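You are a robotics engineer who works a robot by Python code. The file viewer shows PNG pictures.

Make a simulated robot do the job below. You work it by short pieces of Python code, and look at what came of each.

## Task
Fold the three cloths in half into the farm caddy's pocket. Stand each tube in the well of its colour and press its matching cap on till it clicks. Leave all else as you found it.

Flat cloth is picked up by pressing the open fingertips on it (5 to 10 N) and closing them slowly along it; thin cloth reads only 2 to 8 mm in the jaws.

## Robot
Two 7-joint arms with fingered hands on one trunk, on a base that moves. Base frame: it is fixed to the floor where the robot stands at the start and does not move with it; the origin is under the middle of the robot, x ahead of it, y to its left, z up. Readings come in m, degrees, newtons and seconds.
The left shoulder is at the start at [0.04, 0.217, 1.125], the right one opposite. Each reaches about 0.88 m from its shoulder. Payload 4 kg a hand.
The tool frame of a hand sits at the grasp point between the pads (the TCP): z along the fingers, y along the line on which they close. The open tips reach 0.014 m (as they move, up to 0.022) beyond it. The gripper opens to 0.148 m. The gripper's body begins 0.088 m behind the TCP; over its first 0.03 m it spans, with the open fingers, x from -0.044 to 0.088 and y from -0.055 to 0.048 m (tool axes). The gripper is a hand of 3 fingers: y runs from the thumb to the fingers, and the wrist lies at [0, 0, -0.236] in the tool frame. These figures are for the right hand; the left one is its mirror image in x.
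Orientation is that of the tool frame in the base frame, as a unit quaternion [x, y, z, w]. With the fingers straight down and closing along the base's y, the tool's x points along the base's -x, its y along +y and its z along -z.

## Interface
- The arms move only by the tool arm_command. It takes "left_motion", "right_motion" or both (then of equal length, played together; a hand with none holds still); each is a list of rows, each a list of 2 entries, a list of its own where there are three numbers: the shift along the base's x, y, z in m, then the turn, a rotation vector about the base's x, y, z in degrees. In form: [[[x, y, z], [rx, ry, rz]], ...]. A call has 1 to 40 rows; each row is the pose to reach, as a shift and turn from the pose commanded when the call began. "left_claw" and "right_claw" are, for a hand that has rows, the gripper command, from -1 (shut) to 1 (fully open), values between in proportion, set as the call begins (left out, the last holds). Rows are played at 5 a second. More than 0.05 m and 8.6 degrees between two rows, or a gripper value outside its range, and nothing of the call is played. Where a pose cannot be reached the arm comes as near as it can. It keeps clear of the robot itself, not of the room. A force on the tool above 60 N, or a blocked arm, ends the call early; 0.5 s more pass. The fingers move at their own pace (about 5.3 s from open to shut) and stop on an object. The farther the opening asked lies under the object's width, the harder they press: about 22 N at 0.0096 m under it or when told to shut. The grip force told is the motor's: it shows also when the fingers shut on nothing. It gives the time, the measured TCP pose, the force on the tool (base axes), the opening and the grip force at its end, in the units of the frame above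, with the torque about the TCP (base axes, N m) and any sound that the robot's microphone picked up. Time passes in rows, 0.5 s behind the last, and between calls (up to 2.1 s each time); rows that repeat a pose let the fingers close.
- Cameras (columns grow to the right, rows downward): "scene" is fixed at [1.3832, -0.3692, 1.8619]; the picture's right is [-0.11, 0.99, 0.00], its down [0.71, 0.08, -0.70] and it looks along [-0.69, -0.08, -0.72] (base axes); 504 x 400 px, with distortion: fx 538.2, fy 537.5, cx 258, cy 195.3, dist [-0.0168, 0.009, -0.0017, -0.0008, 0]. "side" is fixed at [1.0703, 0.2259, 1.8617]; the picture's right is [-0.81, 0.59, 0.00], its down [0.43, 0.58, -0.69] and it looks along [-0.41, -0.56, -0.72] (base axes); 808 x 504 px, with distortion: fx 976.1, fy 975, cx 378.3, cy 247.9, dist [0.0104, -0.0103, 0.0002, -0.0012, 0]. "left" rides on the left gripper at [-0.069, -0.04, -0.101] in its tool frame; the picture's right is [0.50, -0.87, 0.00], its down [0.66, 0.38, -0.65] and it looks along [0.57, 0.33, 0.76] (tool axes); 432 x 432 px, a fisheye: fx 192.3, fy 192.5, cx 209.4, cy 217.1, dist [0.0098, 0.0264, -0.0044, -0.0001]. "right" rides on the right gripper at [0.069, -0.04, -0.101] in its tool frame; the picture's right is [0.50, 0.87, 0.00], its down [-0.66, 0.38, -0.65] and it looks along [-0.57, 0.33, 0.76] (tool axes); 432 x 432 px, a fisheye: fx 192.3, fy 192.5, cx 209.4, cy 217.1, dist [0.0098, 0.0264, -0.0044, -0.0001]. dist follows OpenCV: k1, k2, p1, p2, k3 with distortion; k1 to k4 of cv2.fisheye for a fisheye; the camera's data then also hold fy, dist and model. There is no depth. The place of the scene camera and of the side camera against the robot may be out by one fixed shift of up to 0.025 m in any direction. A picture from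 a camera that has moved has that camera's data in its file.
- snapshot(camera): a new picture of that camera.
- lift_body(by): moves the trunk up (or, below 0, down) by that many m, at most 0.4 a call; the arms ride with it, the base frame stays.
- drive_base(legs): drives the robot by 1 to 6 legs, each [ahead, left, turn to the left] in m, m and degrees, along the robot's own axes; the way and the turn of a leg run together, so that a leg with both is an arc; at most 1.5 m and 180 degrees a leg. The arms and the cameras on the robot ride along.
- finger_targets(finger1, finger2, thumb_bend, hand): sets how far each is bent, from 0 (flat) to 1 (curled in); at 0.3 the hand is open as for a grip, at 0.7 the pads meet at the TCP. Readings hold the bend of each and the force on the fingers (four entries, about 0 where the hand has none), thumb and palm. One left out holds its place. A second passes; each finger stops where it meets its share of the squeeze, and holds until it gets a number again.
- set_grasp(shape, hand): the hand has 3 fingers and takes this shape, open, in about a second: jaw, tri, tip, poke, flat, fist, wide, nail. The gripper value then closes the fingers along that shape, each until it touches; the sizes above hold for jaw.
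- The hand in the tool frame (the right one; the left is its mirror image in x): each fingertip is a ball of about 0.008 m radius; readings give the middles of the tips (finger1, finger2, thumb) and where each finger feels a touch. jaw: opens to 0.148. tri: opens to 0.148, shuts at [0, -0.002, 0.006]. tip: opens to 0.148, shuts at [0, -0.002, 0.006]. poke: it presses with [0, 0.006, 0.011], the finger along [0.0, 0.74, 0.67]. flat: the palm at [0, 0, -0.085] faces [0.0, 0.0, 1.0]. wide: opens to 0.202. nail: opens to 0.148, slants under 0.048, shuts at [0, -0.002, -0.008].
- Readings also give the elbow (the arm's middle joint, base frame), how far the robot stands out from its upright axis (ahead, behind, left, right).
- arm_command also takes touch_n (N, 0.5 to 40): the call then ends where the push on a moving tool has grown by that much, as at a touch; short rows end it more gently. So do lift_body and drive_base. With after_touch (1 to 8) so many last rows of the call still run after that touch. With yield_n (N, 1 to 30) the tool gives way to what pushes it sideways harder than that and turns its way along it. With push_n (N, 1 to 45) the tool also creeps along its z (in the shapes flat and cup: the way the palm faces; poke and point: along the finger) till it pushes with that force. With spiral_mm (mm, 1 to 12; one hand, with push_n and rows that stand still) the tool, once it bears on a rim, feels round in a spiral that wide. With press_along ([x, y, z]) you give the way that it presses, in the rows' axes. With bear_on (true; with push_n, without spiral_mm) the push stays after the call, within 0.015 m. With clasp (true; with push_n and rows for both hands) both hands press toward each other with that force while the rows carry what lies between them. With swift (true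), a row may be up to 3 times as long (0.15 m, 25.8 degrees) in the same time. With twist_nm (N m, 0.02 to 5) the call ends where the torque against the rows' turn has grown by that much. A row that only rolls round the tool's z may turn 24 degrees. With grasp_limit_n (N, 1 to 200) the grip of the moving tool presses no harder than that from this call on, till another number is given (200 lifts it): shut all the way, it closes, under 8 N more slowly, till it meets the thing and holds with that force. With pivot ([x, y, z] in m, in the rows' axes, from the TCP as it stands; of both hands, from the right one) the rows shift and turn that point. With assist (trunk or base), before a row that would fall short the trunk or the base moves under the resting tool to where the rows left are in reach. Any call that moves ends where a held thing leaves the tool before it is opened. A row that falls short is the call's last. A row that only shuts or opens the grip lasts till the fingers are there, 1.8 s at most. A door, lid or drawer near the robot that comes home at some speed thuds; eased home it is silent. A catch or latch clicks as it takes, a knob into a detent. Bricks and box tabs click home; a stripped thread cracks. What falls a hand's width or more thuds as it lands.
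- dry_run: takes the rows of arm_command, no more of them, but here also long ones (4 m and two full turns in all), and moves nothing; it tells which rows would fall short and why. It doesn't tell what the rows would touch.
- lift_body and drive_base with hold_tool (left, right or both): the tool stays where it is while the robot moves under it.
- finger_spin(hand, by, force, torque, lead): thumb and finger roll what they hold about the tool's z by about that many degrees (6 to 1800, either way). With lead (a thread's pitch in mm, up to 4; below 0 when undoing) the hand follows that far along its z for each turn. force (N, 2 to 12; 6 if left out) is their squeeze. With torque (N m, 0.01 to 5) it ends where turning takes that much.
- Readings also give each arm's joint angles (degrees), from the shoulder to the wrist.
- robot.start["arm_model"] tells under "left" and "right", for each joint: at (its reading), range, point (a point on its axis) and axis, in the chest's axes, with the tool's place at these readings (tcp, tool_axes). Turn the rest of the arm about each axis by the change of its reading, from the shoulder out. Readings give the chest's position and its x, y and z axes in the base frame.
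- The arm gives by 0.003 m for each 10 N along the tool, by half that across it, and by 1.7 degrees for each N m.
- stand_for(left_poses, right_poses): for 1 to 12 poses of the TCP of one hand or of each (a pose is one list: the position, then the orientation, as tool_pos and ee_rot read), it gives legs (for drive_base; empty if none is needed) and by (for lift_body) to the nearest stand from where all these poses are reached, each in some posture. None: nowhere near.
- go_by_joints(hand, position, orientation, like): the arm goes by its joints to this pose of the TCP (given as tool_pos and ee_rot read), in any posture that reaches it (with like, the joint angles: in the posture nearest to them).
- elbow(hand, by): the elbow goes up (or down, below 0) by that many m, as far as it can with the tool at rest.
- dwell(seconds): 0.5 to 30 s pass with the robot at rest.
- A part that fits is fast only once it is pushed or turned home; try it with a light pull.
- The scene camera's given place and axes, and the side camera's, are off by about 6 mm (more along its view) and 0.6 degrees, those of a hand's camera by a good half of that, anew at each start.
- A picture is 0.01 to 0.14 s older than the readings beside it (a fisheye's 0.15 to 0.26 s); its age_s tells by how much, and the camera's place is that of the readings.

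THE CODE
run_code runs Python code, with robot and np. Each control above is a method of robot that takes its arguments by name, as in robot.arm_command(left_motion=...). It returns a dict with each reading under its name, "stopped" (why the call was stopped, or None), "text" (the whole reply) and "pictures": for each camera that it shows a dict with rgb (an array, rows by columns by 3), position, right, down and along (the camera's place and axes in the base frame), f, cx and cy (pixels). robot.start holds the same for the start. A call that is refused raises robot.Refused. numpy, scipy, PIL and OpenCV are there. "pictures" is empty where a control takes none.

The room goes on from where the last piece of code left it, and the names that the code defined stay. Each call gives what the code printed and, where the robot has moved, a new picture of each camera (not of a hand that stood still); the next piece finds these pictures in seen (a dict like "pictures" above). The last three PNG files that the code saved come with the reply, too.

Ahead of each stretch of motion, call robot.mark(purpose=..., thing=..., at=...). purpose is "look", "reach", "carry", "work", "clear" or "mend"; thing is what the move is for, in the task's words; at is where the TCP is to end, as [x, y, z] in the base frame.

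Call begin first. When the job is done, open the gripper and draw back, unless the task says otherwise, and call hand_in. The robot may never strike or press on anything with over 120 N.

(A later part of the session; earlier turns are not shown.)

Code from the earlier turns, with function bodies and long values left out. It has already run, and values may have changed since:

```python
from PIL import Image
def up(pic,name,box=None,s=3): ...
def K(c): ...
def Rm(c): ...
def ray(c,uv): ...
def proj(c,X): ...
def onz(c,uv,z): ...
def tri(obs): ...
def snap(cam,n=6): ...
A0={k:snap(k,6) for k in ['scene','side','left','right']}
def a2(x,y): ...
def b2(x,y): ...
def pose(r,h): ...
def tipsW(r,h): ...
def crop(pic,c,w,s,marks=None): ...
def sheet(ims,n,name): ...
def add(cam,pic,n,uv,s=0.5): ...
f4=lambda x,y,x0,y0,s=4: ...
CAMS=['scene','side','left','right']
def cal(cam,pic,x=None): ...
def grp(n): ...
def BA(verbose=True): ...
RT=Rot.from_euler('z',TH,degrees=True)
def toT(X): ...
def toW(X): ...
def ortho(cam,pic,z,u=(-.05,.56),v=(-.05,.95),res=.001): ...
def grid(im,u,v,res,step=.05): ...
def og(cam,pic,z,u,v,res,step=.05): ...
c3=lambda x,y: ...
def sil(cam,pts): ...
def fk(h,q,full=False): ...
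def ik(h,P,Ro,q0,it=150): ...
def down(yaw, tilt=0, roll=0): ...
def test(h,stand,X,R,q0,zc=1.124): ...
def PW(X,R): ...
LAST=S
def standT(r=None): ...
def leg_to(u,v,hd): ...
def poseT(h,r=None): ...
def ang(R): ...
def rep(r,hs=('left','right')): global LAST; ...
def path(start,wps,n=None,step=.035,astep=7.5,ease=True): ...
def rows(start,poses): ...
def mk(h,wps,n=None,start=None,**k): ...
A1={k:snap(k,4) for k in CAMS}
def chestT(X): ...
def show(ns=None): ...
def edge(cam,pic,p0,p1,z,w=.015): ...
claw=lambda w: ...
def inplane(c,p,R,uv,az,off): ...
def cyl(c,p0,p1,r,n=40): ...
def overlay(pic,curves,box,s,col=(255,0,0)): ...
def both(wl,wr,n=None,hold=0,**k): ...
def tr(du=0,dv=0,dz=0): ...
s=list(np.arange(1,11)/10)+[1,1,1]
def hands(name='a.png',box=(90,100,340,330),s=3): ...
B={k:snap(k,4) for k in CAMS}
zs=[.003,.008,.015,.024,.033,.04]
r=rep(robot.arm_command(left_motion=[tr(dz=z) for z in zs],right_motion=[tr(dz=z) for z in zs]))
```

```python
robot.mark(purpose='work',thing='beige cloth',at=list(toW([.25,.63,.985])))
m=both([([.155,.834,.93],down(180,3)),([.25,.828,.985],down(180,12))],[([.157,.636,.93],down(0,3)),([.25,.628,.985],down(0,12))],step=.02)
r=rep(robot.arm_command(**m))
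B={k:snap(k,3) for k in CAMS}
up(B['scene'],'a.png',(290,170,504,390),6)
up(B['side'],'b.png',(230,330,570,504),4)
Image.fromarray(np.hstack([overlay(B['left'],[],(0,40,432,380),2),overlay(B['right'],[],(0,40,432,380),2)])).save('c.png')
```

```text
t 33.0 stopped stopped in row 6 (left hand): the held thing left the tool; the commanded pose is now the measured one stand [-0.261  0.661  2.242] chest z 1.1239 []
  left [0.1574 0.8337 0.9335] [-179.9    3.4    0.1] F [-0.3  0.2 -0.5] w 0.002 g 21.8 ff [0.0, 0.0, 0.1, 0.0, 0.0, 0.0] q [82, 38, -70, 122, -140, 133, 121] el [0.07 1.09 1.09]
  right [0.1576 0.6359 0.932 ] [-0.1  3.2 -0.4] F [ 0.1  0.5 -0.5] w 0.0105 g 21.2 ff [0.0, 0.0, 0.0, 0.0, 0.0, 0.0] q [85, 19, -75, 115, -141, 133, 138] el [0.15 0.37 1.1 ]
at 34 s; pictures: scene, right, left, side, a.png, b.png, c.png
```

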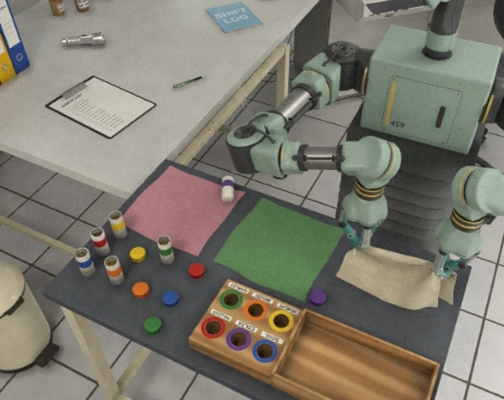

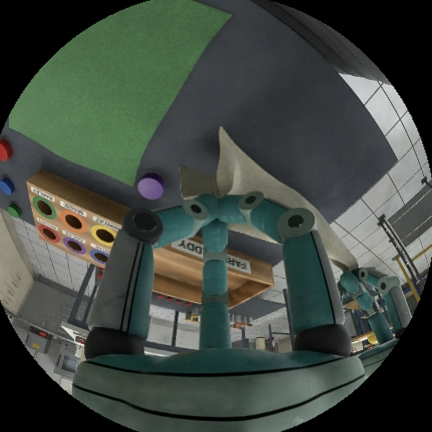

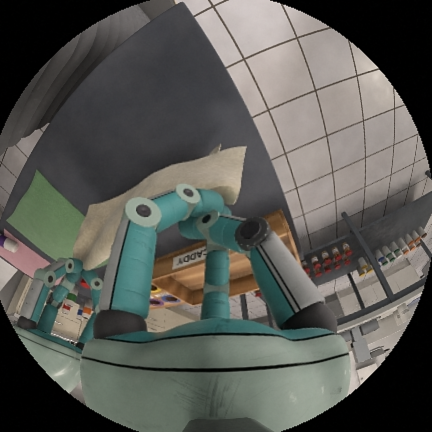

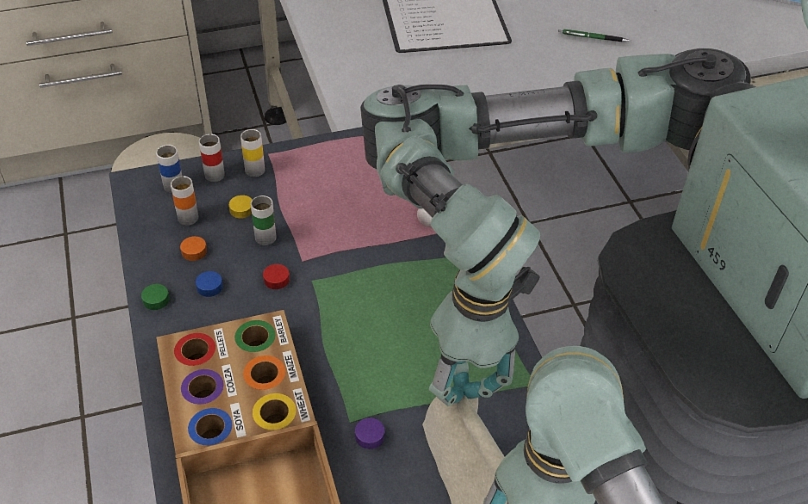

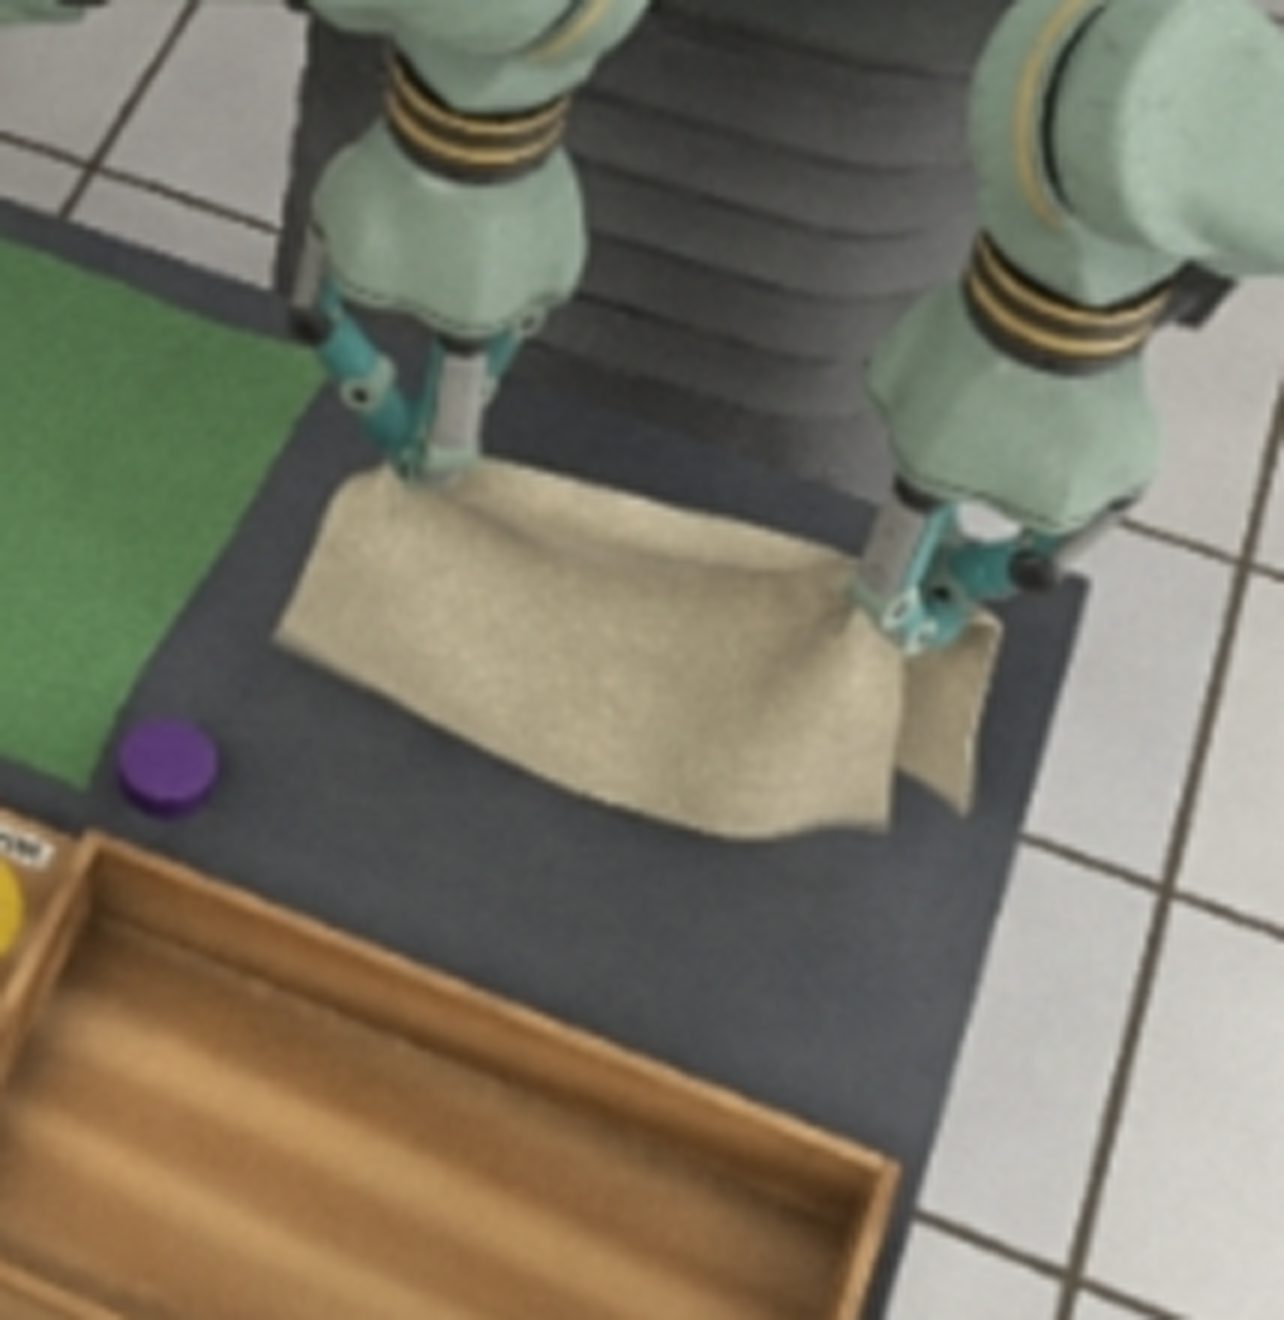

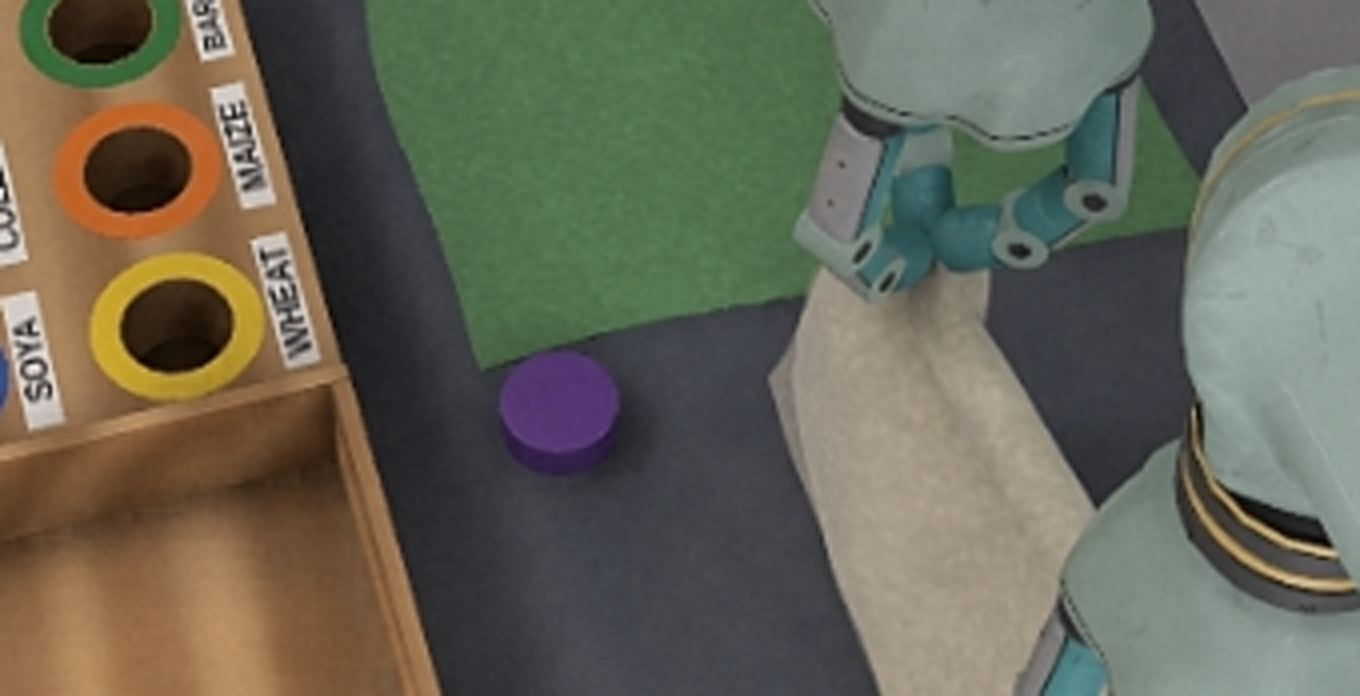

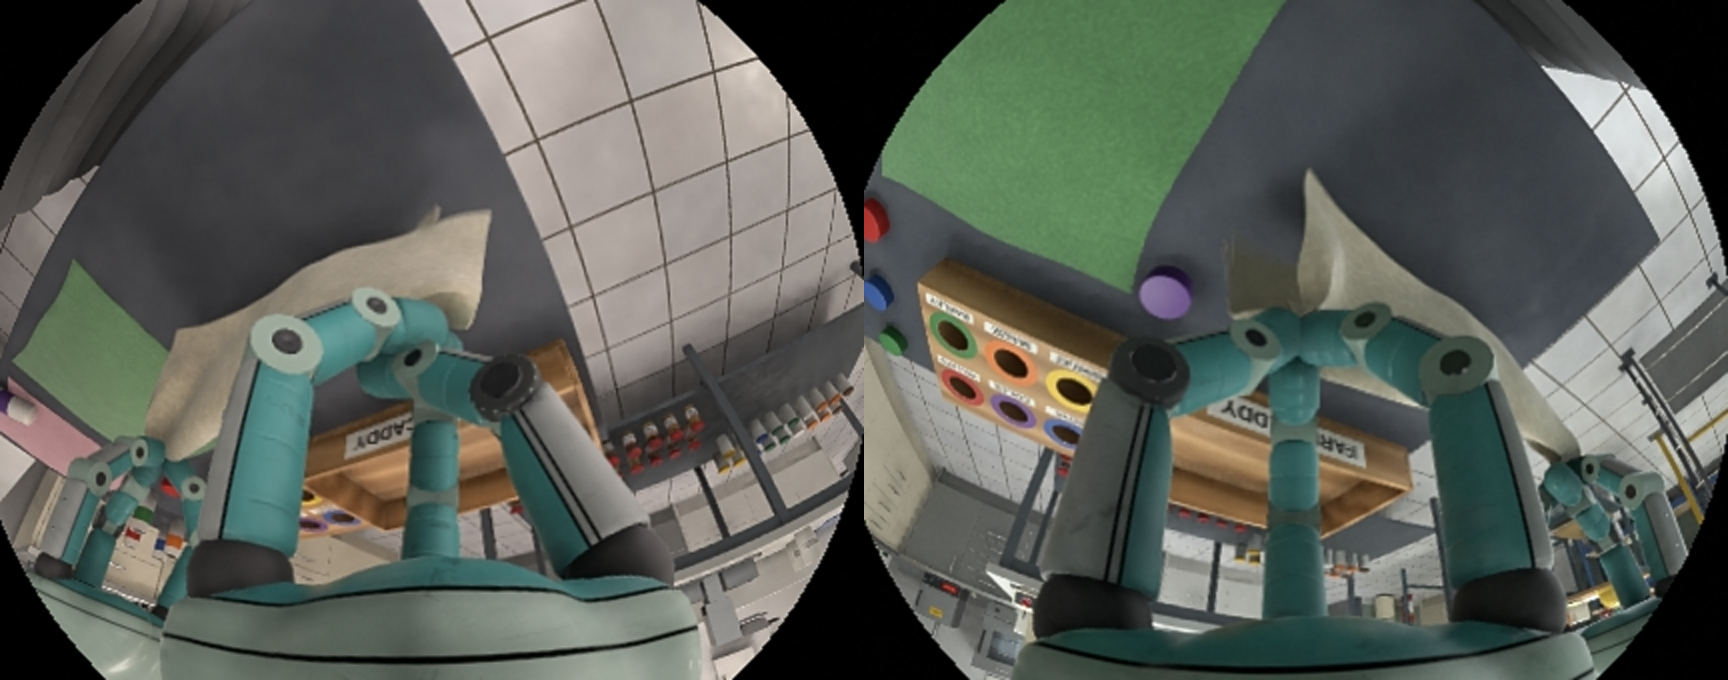

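```python
CB={k:cal(k,B[k]) for k in CAMS}
sc=lambda x,y:(CB['scene'],f4(x,y,290,170,6)); lf=lambda x,y:(CB['left'],f4(x,y,0,40,2)); rt=lambda x,y:(CB['right'],f4(x-864,y,0,40,2)); sd=lambda x,y:(CB['side'],f4(x,y,230,330,4))
for n,o in {'FR':[sc(274,637),rt(1226,238)],'NR':[rt(1310,168),lf(176,330)],'FL':[sc(888,830),lf(438,206)],'NL':[sc(968,815),lf(490,210)],
 'pocket NL outer':[sc(897,1165),lf(565,341),rt(1411,487)],'pocket NR outer':[sc(88,832),sd(346,373)]}.items():
    X,e=tri(o);print(n,toT(X),e)
zr=.8445
Image.fromarray(np.vstack([og('left',A1['left'],zr,(.29,.52),(.54,.92),.0004),og('scene',A0['scene'],zr,(.29,.52),(.54,.92),.0004)])).save('a.png')
def lay(vc,hw,zf=0):
    W=lambda s,yaw:[([.25,vc+s*hw,.945],down(yaw,10)),([.34,vc+s*hw,.935],down(yaw,17)),([.42,vc+s*hw,.895],down(yaw,22)),([.458,vc+s*hw,.865],down(yaw,22))]
    return W(1,180),W(-1,0)
m=both(*lay(.728,.099),step=.02);print(len(m['left_motion']),robot.dry_run(**m)['text'])
```

```text
FR [0.1918 0.6097 0.8221] [0.19, 0.38]
NR [0.1312 0.6298 0.8245] [0.54, 0.36]
FL [0.165  0.8463 0.8118] [0.86, 1.51]
NL [0.1685 0.8714 0.8424] [0.05, 0.09]
pocket NL outer [0.3144 0.8807 0.8363] [0.61, 11.04, 8.27]
pocket NR outer [0.3214 0.5842 0.8452] [0.32, 0.58]
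19 every row is in reach
left fingertips at the last pose, as now bent (base frame): [[0.946, -0.179, 0.864], [0.956, -0.182, 0.869], [0.942, -0.2, 0.871]]
right fingertips at the last pose, as now bent (base frame): [[0.882, -0.361, 0.861], [0.896, -0.365, 0.867], [0.884, -0.372, 0.861]]
at 36 s; pictures: scene, side, a.png
```

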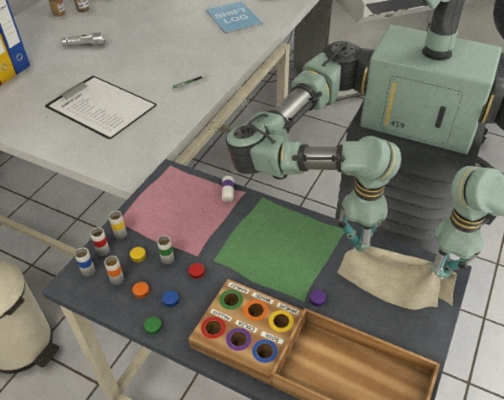

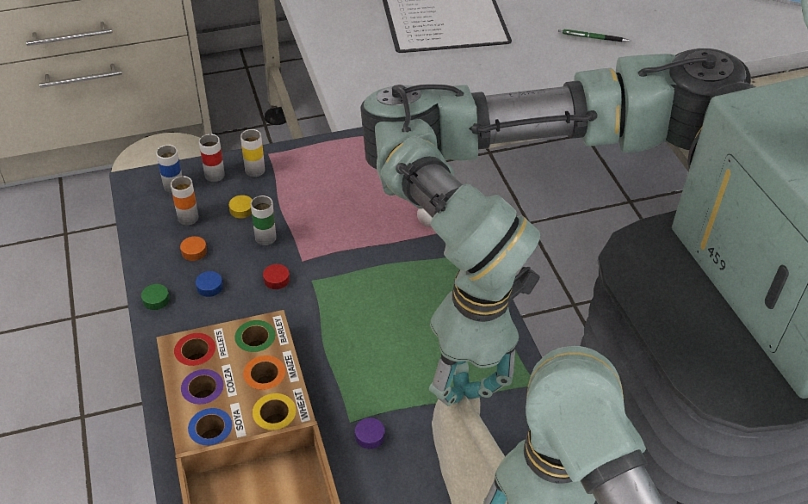

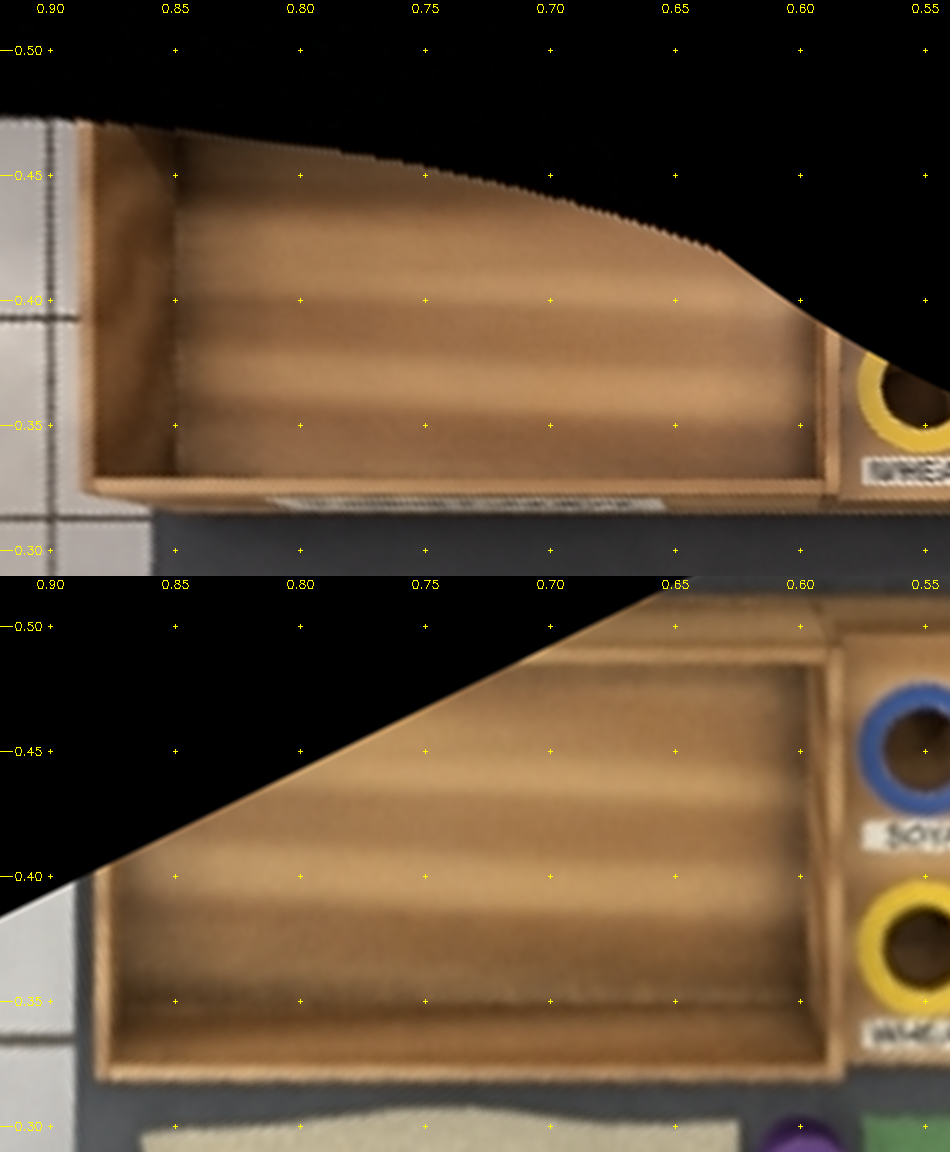

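```python
p,R=pose(LAST,'right')
for nm,uv in [('mid',rt(1456,362)[1]),('dist',rt(1366,320)[1])]: print('f1',nm,inplane(CB['right'],p,R,uv,np.radians(30),.009))
for nm,uv in [('mid',rt(1152,370)[1]),('dist',rt(1256,337)[1])]: print('th',nm,inplane(CB['right'],p,R,uv,np.radians(-90),.009))
def fingers(w):
    """capsule points (x,y,z,radius) of the three fingers in the tool frame for opening w"""
    r=w/2+.008; out=[]
    for az in (30,150,-90):
        th=az==-90
        mid=(np.interp(w,[0,.056,.148],[.046,.058,.064]),-.045)
        dis=(np.interp(w,[0,.056,.148],[.022,.043,.074]),np.interp(w,[0,.056,.148],[-.012,-.017,-.018])) if th else (np.interp(w,[0,.056,.148],[.030,.049,.076]),np.interp(w,[0,.056,.148],[-.006,-.013,-.018]))
        ch=np.array([[r,.006,.0085],[*dis,.0095],[*mid,.012],[.04,-.088,.012]])
        for i in range(3):
            for s in np.linspace(0,1,8):
                q=ch[i]*(1-s)+ch[i+1]*s; out.append([q[0]*np.cos(np.radians(az)),q[0]*np.sin(np.radians(az)),q[1],q[2]])
    return np.array(out)
def boxd(X,lo,hi): 
    d=np.maximum(np.array(lo)-X,X-np.array(hi)); return np.linalg.norm(np.maximum(d,0),axis=1)+np.minimum(d.max(1),0)
WALLS={'near':([.321,.583,.8],[.327,.885,.848]),'far':([.488,.583,.8],[.494,.885,.848]),'R':([.321,.583,.8],[.494,.589,.848]),'L':([.321,.879,.8],[.494,.885,.848]),'floor':([.321,.583,.79],[.494,.885,.806])}
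def clr(P,R,w):
    F=fingers(w);X=np.array(P)+R.apply(F[:,:3]);return {k:round(float((boxd(X,*b)-F[:,3]).min()),3) for k,b in WALLS.items()}
for u,z in [(.458,.84),(.458,.85),(.462,.855),(.452,.835),(.452,.845)]:
    print(u,z,'shut',clr([u,.633,z],down(0,22),0),'open',clr([u,.633,z],down(0,22),.03))
```

```text
f1 mid (np.float64(0.0429), np.float64(-0.0425))
f1 dist (np.float64(0.0269), np.float64(-0.0172))
th mid (np.float64(0.0388), np.float64(-0.0426))
th dist (np.float64(0.0165), np.float64(-0.0178))
0.458 0.84 shut {'near': 0.067, 'far': 0.001, 'R': 0.009, 'L': 0.212, 'floor': 0.017} open {'near': 0.062, 'far': -0.003, 'R': 0.003, 'L': 0.208, 'floor': 0.012}
0.458 0.85 shut {'near': 0.07, 'far': 0.008, 'R': 0.016, 'L': 0.213, 'floor': 0.027} open {'near': 0.065, 'far': 0.002, 'R': 0.008, 'L': 0.209, 'floor': 0.022}
0.462 0.855 shut {'near': 0.076, 'far': 0.008, 'R': 0.019, 'L': 0.214, 'floor': 0.032} open {'near': 0.07, 'far': 0.002, 'R': 0.01, 'L': 0.21, 'floor': 0.027}
0.452 0.835 shut {'near': 0.06, 'far': 0.005, 'R': 0.006, 'L': 0.211, 'floor': 0.012} open {'near': 0.055, 'far': 0.001, 'R': -0.001, 'L': 0.208, 'floor': 0.007}
0.452 0.845 shut {'near': 0.063, 'far': 0.009, 'R': 0.012, 'L': 0.212, 'floor': 0.022} open {'near': 0.058, 'far': 0.005, 'R': 0.005, 'L': 0.209, 'floor': 0.017}
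at 36 s; pictures: none, as the robot has not moved
```

```python
def lay(vc,hw):
    W=lambda s,yaw:[([.25,vc+s*hw,.948],down(yaw,10)),([.34,vc+s*hw,.938],down(yaw,16)),([.39,vc+s*hw,.912],down(yaw,19)),([.43,vc+s*hw,.882],down(yaw,21)),([.457,vc+s*hw,.858],down(yaw,21))]
    return W(1,180),W(-1,0)
m=both(*lay(.733,.099),step=.018);print(len(m['left_motion']),robot.dry_run(**m)['text'][:60])
robot.mark(purpose='carry',thing='beige cloth',at=list(toW([.457,.634,.858])))
r=rep(robot.arm_command(**m))
def look4(sb=(270,230,504,400),db=(130,330,470,504)):
    global B,CB
    B={k:snap(k,3) for k in CAMS}; CB={k:cal(k,B[k]) for k in CAMS}
    up(B['scene'],'a.png',sb,6); up(B['side'],'b.png',db,4)
    Image.fromarray(np.hstack([overlay(B['left'],[],(0,0,432,340),2),overlay(B['right'],[],(0,0,432,340),2)])).save('c.png')
look4()
```

```text
21 every row is in reach
left fingertips at the last pose, as n
t 43.3 stopped None stand [-0.261  0.661  2.242] chest z 1.1232 []
  left [0.4577 0.8315 0.8571] [179.7  20.7  -0.2] F [0.5 0.2 0.7] w 0.0016 g 22.2 ff [0.1, 0.0, 0.0, 0.1, 0.0, 0.0] q [80, 17, -77, 56, -143, 91, 99] el [0.12 0.97 1.07]
  right [0.4579 0.6342 0.8578] [-0.1 21.   0.1] F [-0.5  0.5  0.9] w 0.009 g 22.0 ff [0.1, 0.0, 0.0, 0.1, 0.1, 0.0] q [83, 5, -82, 50, -143, 91, 111] el [0.15 0.45 1.08]
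at 44 s; pictures: scene, right, left, side, a.png, b.png, c.png
```

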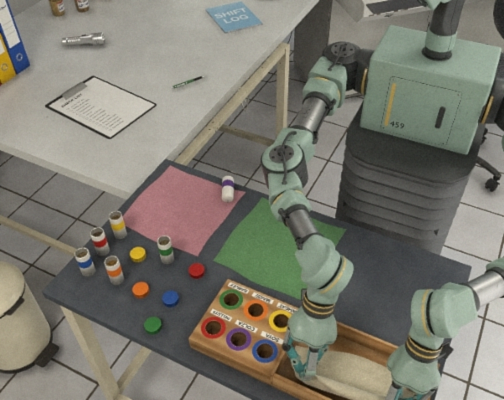

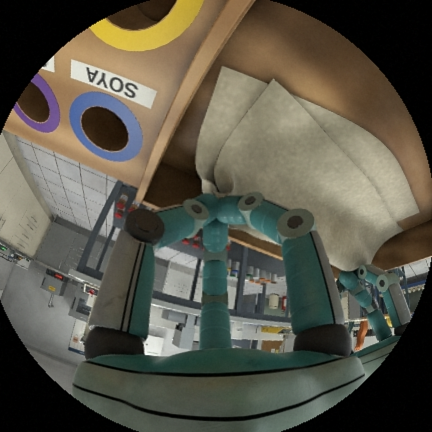

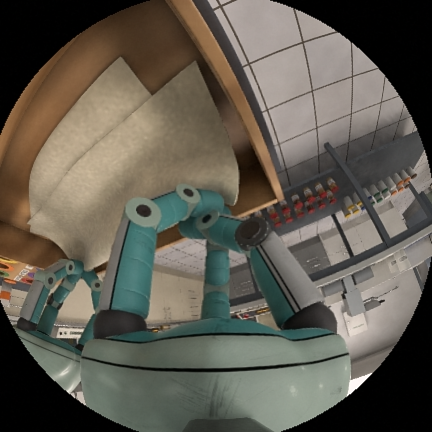

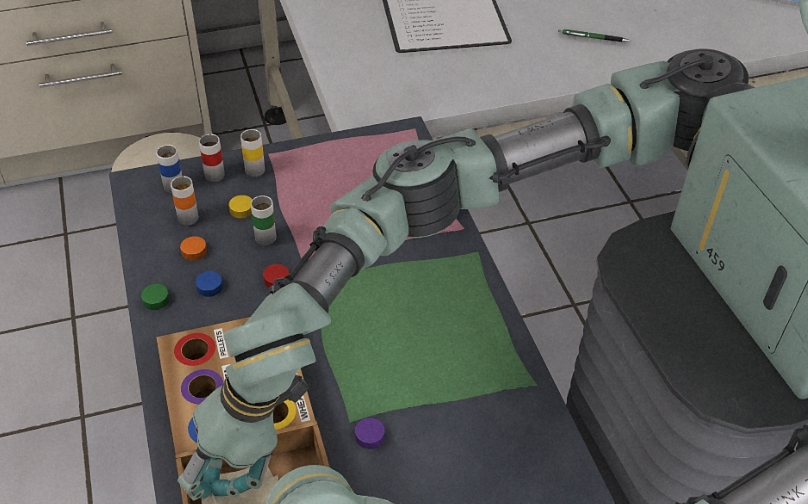

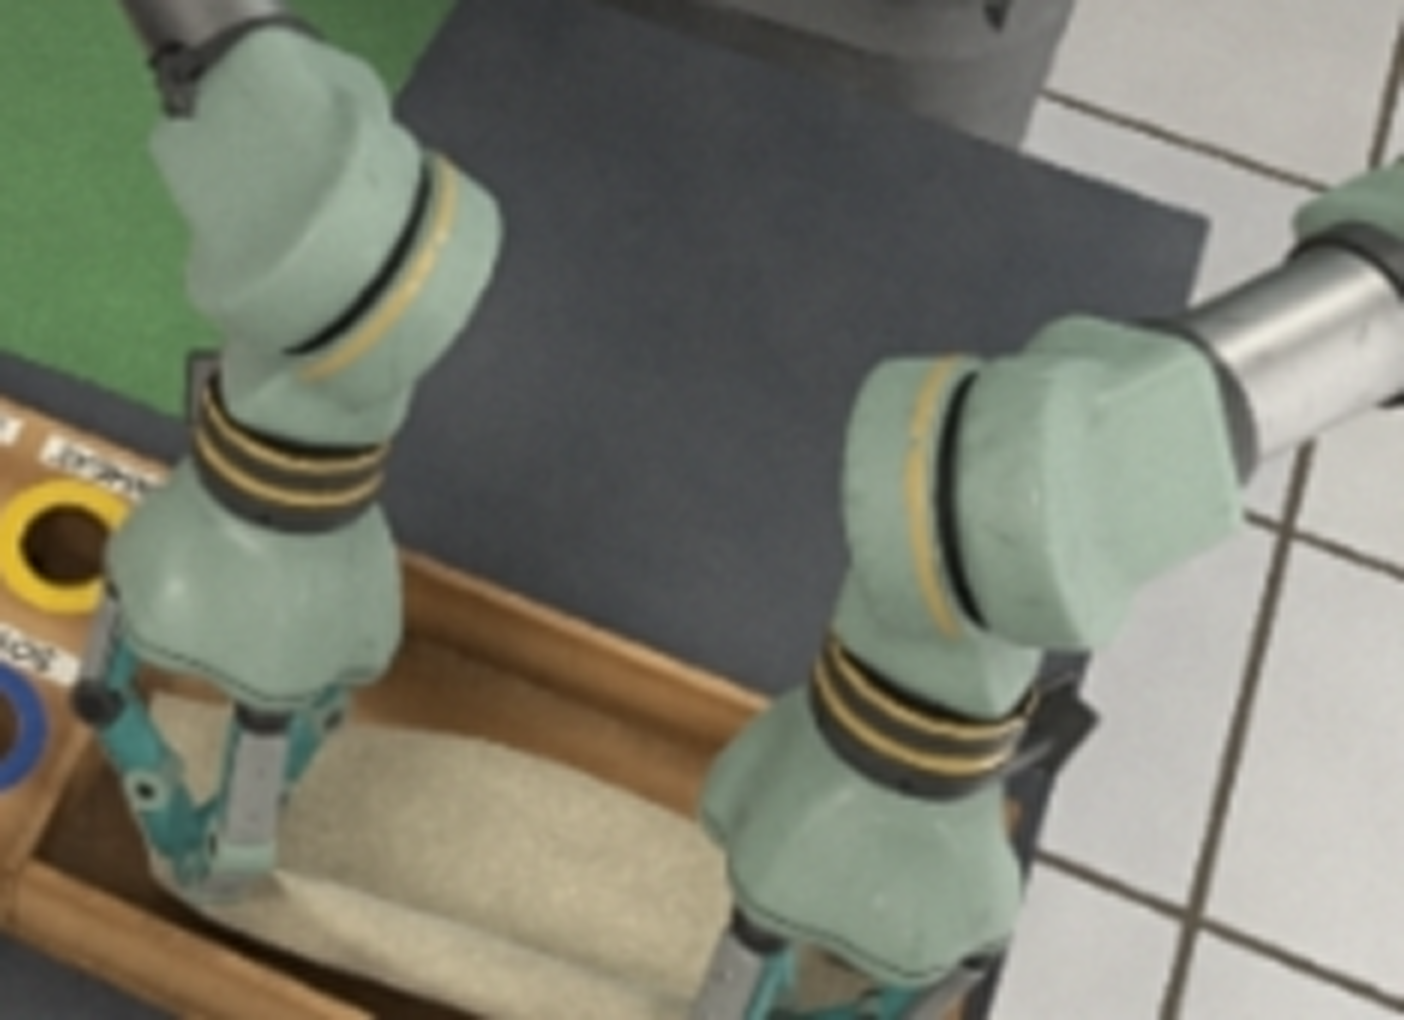

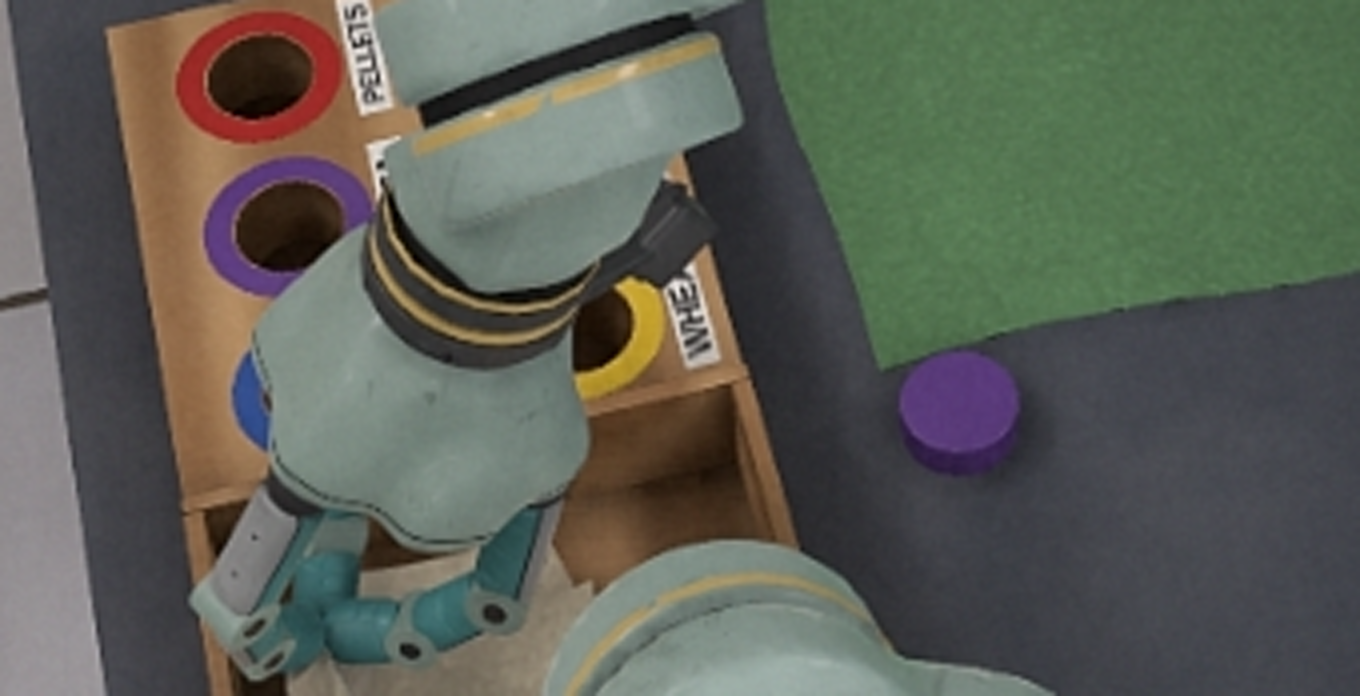

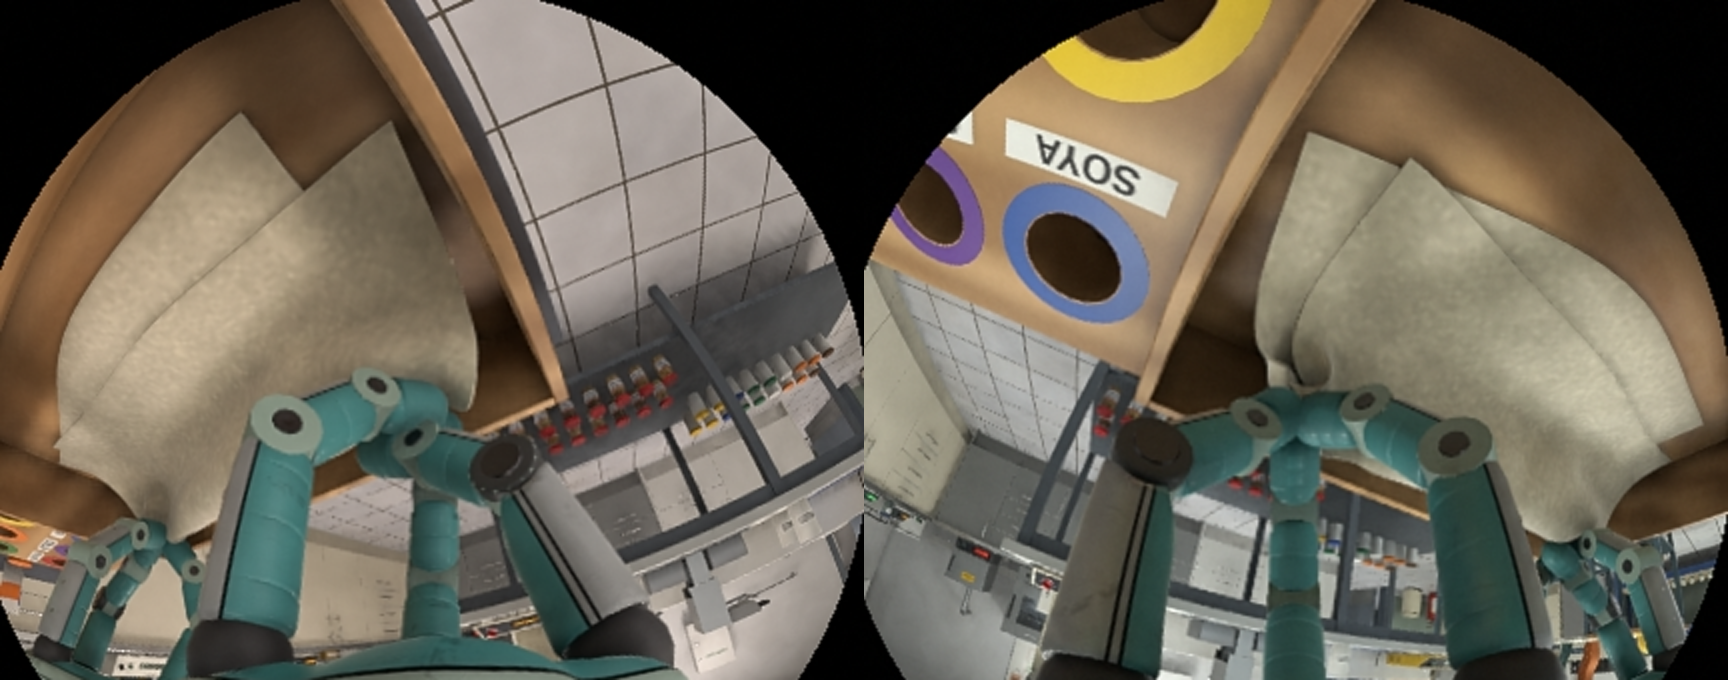

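```python
lf=lambda x,y:(CB['left'],f4(x,y,0,0,2)); rt=lambda x,y:(CB['right'],f4(x-864,y,0,0,2))
for n,o in {'low L':[lf(242,113),rt(1703,425)],'top R':[rt(1411,157),lf(55,448)]}.items():
    X,e=tri(o);print(n,toT(X),e)
for n,o in {'low L':lf(242,113),'top L':lf(392,121),'low R':rt(1309,131),'top R':rt(1411,157)}.items(): print(n,toT(onz(*o,.809)),toT(onz(*o,.815)))
u,v=(.31,.50),(.56,.90)
Image.fromarray(np.vstack([og('left',B['left'],.81,u,v,.0004),og('right',B['right'],.81,u,v,.0004)])).save('a.png')
```

```text
low L [0.3563 0.839  0.8107] [1.44, 0.68]
top R [0.3839 0.622  0.8114] [1.75, 0.8]
low L [0.3571 0.8385 0.809 ] [0.357  0.8402 0.815 ]
top L [0.3848 0.8701 0.809 ] [0.3833 0.8702 0.815 ]
low R [0.3937 0.595  0.809 ] [0.392  0.5949 0.815 ]
top R [0.3833 0.6225 0.809 ] [0.3821 0.621  0.815 ]
at 44 s; pictures: a.png
```

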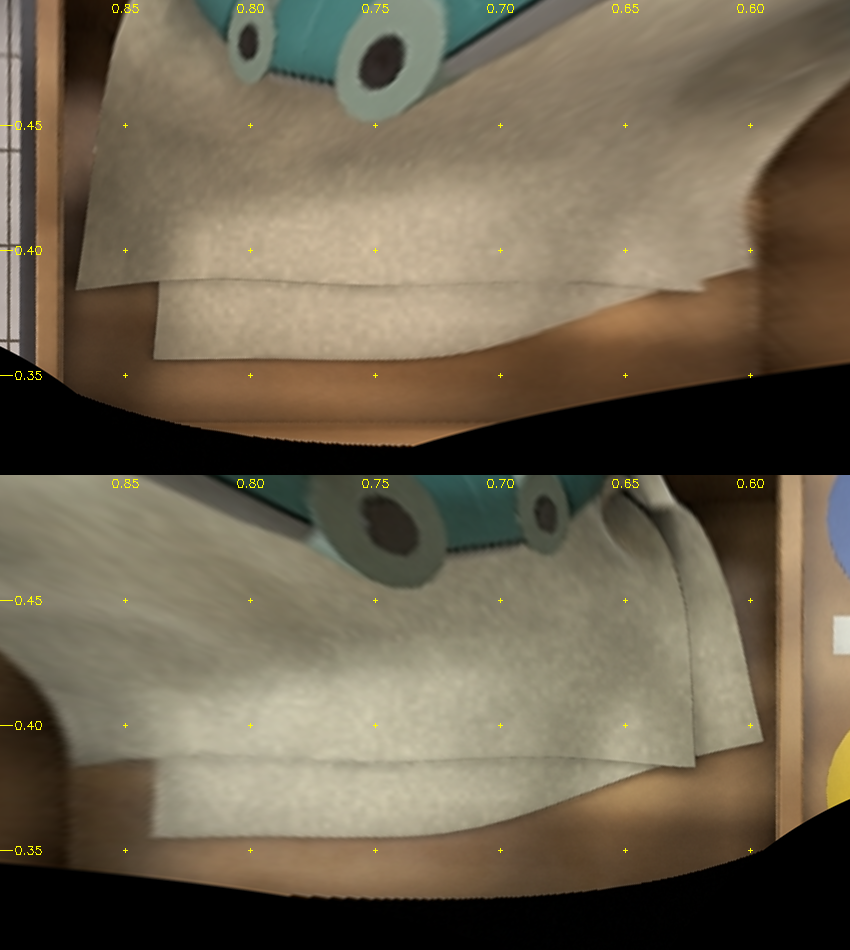

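```python
robot.mark(purpose='clear',thing='beige cloth',at=list(toW([.42,.645,.885])))
m=both([([.448,.829,.845],down(180,20))],[([.452,.636,.845],down(0,20))],n=4,hold=0)
r=rep(robot.arm_command(**m))
m=both([([.448,.829,.849],down(180,20))],[([.450,.637,.849],down(0,20))],n=6)
r=rep(robot.arm_command(**m,left_claw=claw(.03),right_claw=claw(.03)))
print(r['left_fingertips'],r['right_fingertips'])
m=both([([.44,.826,.875],down(180,18)),([.415,.82,.885],down(180,14))],[([.44,.64,.875],down(0,18)),([.415,.645,.885],down(0,14))],n=5)
r=rep(robot.arm_command(**m))
look4()
```

```text
t 45.7 stopped None stand [-0.261  0.661  2.242] chest z 1.1232 []
  left [0.4479 0.8294 0.8458] [-179.7   20.2    0.2] F [1.1 0.2 0.1] w 0.0016 g 22.5 ff [0.0, 0.1, 0.0, 0.0, 0.0, 0.0] q [79, 18, -77, 59, -144, 92, 102] el [0.12 0.97 1.06]
  right [0.4519 0.6358 0.8446] [-0.2 20.2 -0.4] F [0.9 1.3 0.8] w 0.009 g 21.8 ff [0.1, 0.0, 0.1, 0.0, 0.0, 0.0] q [82, 5, -82, 50, -143, 91, 112] el [0.15 0.45 1.08]
t 47.9 stopped None stand [-0.261  0.661  2.242] chest z 1.1232 []
  left [0.4483 0.8289 0.8482] [179.8  20.2   0.2] F [0.7 0.6 0.3] w 0.0296 g 0.0 ff [0.1, 0.1, 0.0, 0.1, 0.0, 0.0] q [80, 18, -77, 59, -143, 92, 101] el [0.12 0.97 1.07]
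  right [0.4491 0.6367 0.8502] [ 0.2 19.7  0.4] F [0.5 1.6 0.3] w 0.03 g 0.1 ff [0.0, 0.1, 0.0, 0.0, 0.0, 0.0] q [82, 6, -82, 51, -143, 92, 112] el [0.15 0.45 1.08]
[[-0.0189, 0.0112, 0.0058], [0.02, 0.0123, 0.0058], [0.0004, -0.0229, 0.0069]] [[0.0199, 0.0114, 0.0055], [-0.0208, 0.0111, 0.0057], [0.0, -0.0224, 0.0062]]
t 49.5 stopped None stand [-0.261  0.661  2.242] chest z 1.1232 []
  left [0.4146 0.8199 0.8855] [-180.    14.1   -0.3] F [ 0.8 -0.  -0.4] w 0.0296 g 0.0 ff [0.1, 0.0, 0.1, 0.0, 0.0, 0.0] q [84, 19, -79, 64, -140, 102, 100] el [0.12 0.98 1.1 ]
  right [0.4153 0.6446 0.8849] [ 0.2 14.2  0.1] F [1.6 0.5 0.7] w 0.03 g 0.1 ff [0.0, 0.1, 0.0, 0.0, 0.0, 0.0] q [86, 6, -83, 56, -139, 102, 110] el [0.16 0.44 1.1 ]
at 50 s; pictures: scene, right, left, side, a.png, b.png, c.png
```

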